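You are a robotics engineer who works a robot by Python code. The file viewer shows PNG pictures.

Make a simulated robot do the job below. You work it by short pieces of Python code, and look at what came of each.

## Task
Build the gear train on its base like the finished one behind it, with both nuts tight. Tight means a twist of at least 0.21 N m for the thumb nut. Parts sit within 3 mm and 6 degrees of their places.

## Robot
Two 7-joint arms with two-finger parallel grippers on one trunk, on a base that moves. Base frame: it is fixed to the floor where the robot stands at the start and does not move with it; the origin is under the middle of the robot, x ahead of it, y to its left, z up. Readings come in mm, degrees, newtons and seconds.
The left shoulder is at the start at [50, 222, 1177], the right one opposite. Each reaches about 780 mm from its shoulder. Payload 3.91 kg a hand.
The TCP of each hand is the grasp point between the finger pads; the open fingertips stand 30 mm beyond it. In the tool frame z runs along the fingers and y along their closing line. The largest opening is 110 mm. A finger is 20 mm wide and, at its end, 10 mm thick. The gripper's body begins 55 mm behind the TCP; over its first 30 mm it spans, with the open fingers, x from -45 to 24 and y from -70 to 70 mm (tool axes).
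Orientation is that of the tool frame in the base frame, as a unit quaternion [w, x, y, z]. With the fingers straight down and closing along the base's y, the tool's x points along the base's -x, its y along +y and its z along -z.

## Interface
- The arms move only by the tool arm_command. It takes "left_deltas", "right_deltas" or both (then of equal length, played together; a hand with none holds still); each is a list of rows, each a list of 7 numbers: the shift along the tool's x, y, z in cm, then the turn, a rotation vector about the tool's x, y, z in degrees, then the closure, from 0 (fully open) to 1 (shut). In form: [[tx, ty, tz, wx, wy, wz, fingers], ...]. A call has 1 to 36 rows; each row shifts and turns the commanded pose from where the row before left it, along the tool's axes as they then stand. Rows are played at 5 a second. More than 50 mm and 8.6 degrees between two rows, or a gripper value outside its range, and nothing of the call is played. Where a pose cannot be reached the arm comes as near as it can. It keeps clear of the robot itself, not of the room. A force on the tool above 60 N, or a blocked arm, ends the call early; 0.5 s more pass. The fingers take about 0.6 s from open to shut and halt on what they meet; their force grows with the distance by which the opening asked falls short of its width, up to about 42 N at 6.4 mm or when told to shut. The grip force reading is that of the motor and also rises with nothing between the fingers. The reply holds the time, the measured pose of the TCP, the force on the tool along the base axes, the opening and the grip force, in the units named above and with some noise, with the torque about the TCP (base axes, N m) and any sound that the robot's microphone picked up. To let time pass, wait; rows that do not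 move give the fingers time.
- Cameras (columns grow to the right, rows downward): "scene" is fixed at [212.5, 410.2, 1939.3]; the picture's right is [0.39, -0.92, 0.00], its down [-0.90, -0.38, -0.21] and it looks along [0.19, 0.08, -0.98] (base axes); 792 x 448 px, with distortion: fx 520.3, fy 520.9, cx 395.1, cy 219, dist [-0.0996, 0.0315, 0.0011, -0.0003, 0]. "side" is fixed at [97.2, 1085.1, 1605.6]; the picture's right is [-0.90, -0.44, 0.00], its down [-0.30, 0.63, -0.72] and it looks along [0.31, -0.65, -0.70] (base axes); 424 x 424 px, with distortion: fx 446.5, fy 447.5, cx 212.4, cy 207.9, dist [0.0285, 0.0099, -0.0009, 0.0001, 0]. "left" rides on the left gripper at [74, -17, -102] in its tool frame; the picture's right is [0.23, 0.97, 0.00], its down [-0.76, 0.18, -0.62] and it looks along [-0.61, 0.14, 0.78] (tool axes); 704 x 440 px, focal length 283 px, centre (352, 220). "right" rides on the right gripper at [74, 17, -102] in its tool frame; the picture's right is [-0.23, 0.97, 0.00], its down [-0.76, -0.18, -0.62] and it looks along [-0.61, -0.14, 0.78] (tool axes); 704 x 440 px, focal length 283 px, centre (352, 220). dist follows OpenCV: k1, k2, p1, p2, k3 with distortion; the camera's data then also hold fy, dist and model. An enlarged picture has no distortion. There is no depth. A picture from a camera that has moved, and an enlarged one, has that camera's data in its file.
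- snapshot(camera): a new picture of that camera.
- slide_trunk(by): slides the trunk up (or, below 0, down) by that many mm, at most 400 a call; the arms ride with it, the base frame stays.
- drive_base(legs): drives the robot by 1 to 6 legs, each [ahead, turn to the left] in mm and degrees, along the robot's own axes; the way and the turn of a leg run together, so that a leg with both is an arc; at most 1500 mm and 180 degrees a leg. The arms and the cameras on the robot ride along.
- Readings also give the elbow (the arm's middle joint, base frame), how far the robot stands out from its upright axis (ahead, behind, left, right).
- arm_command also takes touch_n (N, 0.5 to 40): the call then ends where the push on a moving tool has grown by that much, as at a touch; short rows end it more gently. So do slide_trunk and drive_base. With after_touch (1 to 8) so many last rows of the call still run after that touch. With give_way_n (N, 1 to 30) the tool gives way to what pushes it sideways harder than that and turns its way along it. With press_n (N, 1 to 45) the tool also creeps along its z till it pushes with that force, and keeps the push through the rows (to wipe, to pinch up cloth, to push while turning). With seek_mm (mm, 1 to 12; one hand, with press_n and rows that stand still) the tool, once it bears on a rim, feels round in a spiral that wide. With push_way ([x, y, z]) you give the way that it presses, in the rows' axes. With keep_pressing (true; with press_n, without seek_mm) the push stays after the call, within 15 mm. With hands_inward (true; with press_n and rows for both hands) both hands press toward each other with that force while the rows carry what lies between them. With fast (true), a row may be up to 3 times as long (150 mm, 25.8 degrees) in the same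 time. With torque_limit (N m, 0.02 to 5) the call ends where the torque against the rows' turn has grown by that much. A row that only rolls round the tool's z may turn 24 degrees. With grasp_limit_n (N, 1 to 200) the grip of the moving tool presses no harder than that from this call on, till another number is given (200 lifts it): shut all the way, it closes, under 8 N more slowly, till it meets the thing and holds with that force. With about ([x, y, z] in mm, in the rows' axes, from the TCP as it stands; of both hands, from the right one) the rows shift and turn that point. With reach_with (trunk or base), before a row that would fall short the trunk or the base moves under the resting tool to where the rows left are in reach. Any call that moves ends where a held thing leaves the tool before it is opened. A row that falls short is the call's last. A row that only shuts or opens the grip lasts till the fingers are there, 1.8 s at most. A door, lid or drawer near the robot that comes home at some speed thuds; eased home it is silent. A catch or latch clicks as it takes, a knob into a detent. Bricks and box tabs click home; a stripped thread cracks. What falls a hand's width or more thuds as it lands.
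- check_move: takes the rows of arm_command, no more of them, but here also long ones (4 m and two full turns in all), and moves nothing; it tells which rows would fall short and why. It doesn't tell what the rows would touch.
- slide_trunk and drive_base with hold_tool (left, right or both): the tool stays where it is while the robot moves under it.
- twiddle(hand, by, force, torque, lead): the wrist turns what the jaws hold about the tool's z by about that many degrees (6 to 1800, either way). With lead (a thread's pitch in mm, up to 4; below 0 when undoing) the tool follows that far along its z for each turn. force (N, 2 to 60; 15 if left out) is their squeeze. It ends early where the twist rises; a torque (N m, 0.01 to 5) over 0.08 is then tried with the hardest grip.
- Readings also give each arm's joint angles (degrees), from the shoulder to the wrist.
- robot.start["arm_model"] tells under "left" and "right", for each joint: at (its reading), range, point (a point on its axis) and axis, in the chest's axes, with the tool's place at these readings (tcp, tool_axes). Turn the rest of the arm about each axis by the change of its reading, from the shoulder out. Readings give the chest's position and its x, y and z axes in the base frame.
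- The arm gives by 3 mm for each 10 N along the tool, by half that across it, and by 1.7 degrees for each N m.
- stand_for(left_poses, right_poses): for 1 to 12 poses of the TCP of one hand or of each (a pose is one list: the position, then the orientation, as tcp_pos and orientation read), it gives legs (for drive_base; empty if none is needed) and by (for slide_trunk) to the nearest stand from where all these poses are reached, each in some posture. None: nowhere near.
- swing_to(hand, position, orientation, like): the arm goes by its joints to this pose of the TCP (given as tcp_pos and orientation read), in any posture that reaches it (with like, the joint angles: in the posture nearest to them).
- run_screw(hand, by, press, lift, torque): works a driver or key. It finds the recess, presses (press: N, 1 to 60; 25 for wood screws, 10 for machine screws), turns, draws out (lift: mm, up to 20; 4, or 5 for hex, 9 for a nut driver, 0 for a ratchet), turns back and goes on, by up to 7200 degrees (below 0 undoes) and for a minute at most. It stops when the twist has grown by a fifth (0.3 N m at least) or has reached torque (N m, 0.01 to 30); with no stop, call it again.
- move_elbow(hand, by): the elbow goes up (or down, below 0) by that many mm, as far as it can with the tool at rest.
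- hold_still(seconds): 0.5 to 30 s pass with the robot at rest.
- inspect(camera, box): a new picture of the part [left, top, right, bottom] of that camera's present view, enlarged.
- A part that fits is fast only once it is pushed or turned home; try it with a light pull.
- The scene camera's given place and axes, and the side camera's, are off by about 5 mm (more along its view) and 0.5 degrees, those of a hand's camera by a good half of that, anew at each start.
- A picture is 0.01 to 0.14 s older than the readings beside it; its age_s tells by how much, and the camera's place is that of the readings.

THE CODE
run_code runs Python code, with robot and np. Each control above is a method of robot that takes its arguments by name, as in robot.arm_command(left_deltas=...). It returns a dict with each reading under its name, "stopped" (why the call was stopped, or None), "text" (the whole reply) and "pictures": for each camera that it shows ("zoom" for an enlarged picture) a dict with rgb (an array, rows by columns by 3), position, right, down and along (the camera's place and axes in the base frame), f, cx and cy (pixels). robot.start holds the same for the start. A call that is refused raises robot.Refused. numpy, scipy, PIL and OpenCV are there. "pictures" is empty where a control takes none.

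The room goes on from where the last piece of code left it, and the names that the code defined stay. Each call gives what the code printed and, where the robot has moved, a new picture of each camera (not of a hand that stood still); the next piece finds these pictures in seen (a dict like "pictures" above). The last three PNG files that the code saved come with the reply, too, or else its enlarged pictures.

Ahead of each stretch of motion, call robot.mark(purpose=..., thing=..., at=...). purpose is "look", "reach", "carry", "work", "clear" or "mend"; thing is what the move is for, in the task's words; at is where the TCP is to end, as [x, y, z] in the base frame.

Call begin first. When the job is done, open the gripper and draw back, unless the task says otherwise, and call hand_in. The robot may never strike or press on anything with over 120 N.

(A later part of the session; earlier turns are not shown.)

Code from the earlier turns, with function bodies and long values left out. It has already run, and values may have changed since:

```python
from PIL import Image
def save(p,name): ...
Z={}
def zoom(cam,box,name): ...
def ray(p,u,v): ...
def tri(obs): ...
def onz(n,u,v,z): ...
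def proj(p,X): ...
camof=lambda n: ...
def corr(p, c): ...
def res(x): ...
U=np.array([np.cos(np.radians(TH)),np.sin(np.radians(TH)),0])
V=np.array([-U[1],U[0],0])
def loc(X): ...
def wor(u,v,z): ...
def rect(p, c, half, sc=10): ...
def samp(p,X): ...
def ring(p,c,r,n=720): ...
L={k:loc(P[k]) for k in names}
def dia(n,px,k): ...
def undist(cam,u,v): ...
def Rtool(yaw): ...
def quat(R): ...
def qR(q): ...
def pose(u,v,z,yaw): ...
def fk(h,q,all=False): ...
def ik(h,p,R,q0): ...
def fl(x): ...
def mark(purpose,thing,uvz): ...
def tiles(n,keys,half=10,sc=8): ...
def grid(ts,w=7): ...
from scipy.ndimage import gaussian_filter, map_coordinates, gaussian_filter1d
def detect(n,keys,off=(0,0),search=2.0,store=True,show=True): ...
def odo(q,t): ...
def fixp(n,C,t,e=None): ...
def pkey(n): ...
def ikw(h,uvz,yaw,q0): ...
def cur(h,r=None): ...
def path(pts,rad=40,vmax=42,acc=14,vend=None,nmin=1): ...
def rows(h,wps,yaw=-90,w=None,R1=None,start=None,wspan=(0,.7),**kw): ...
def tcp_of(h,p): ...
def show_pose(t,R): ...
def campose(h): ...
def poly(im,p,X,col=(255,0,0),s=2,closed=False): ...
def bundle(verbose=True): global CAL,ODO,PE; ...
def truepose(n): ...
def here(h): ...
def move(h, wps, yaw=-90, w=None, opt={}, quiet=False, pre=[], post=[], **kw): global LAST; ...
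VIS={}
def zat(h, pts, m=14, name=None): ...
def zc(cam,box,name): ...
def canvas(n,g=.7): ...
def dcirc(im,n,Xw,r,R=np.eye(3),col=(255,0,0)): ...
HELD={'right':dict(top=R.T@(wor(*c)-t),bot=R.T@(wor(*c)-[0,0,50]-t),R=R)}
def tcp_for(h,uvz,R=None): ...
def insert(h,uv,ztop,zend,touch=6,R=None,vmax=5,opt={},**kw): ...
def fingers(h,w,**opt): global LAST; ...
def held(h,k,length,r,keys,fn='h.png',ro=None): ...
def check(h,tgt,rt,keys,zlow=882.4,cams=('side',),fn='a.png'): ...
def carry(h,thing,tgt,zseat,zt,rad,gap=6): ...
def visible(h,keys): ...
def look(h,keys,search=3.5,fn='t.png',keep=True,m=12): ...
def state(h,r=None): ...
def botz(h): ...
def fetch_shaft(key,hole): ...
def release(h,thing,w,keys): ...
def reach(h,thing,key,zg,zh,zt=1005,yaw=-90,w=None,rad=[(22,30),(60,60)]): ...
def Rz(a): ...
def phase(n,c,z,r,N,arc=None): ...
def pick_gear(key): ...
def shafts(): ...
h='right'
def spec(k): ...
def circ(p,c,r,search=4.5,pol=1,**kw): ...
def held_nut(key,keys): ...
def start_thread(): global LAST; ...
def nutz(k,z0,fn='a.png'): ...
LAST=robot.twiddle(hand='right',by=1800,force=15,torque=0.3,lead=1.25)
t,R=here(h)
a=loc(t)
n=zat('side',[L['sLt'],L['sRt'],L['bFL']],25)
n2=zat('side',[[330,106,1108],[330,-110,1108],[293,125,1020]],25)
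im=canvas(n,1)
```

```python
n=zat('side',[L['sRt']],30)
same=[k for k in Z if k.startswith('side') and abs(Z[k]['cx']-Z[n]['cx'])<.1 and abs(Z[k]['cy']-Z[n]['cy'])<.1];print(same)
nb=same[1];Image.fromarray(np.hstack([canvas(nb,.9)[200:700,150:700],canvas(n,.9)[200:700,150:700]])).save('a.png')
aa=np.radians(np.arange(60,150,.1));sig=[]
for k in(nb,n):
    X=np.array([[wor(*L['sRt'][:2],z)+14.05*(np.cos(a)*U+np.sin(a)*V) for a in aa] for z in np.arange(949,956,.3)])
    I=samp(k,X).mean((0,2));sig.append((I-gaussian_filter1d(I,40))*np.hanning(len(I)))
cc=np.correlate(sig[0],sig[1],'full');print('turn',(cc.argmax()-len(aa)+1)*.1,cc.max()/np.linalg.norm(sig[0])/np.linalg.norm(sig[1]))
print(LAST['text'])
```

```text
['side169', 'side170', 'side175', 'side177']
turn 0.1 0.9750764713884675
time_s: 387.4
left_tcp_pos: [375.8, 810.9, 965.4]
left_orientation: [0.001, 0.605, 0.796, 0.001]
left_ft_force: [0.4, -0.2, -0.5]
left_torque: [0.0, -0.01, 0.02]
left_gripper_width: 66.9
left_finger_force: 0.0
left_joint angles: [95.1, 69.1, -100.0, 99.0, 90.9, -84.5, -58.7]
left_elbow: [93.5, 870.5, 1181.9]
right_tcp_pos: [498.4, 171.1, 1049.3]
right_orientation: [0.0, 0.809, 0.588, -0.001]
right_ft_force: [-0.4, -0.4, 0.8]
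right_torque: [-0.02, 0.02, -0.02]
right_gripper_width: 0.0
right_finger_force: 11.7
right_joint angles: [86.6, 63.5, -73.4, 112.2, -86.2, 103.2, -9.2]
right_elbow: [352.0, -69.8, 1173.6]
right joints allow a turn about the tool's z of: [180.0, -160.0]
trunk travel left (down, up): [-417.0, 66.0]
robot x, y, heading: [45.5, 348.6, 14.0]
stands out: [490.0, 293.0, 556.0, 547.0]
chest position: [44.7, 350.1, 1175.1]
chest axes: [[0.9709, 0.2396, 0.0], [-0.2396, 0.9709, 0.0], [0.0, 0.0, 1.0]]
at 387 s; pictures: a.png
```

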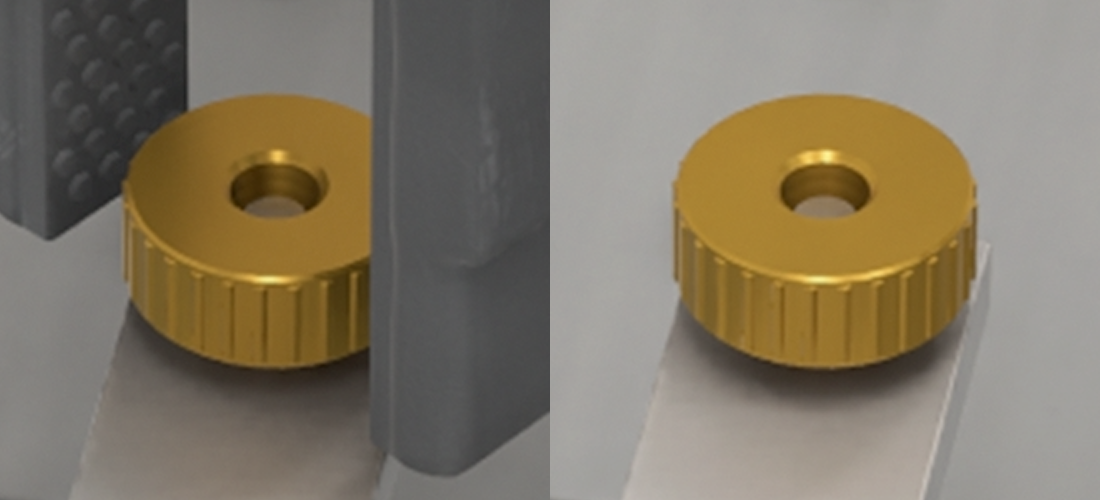

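```python
n=zat('side',[L['sLt']],30)
same=[k for k in Z if k.startswith('side') and abs(Z[k]['cx']-Z[n]['cx'])<.1 and abs(Z[k]['cy']-Z[n]['cy'])<.1];print(same)
nb='side160';Image.fromarray(np.hstack([canvas(nb,.9)[200:700,150:700],canvas(n,.9)[200:700,150:700]])).save('a.png');sig=[]
for k in(nb,n):
    X=np.array([[wor(*L['sLt'][:2],z)+14.05*(np.cos(a)*U+np.sin(a)*V) for a in aa] for z in np.arange(949,956,.3)])
    I=samp(k,X).mean((0,2));sig.append((I-gaussian_filter1d(I,40))*np.hanning(len(I)))
cc=np.correlate(sig[0],sig[1],'full');print('turn',(cc.argmax()-len(aa)+1)*.1,cc.max()/np.linalg.norm(sig[0])/np.linalg.norm(sig[1]))
mark('clear','thumb nut',(10,-310,1050));fingers('right',110)
```

```text
['side157', 'side158', 'side159', 'side160', 'side176', 'side178']
turn 0.0 0.9902882496340157
right t=388.4 [   9.78 -310.01 1049.43] yaw -123.51 zlean [-0.1   0.01] F [-0.13  0.09  0.1 ] T [0.   0.   0.01] w 109.6 grip 0.2 q [ 87.  64. -73. 112. -86. 103.  -9.] stop None
at 388 s; pictures: scene, right, side, a.png
```

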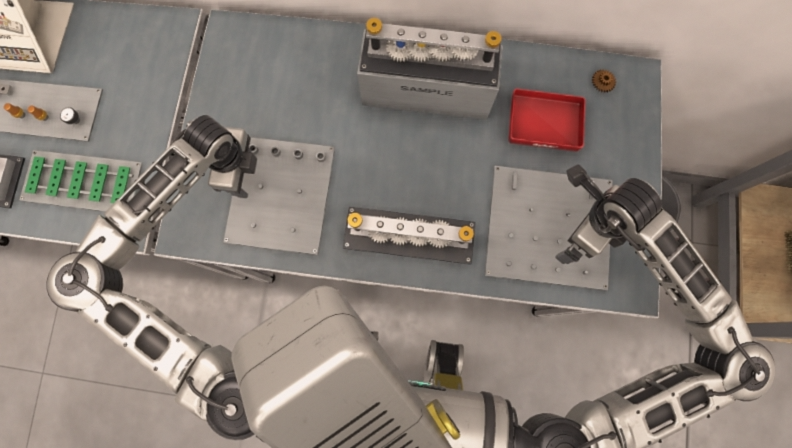

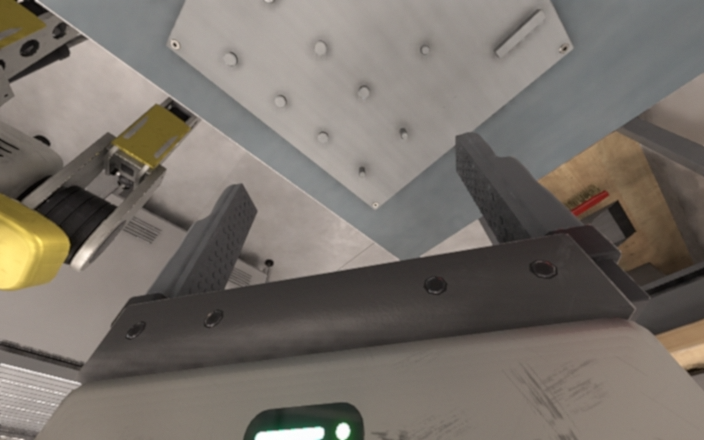

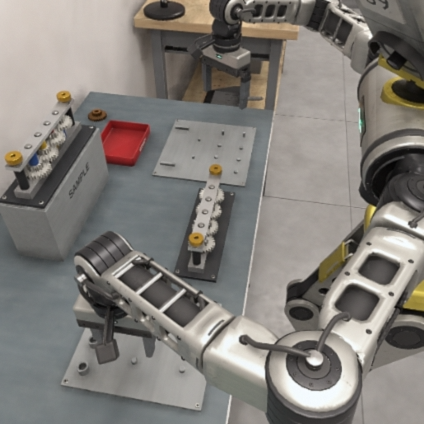

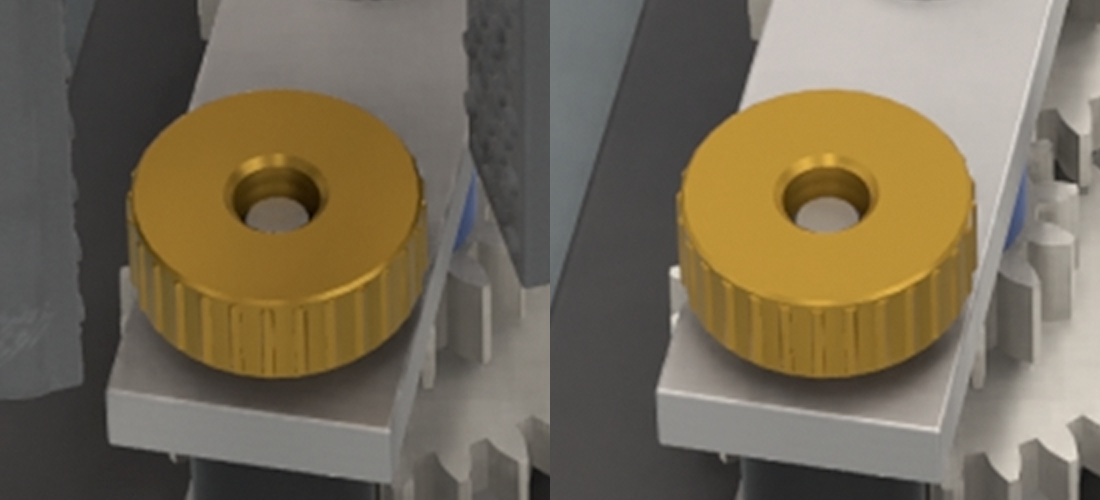

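Request:
hand_in()

```text
Handed in.
```

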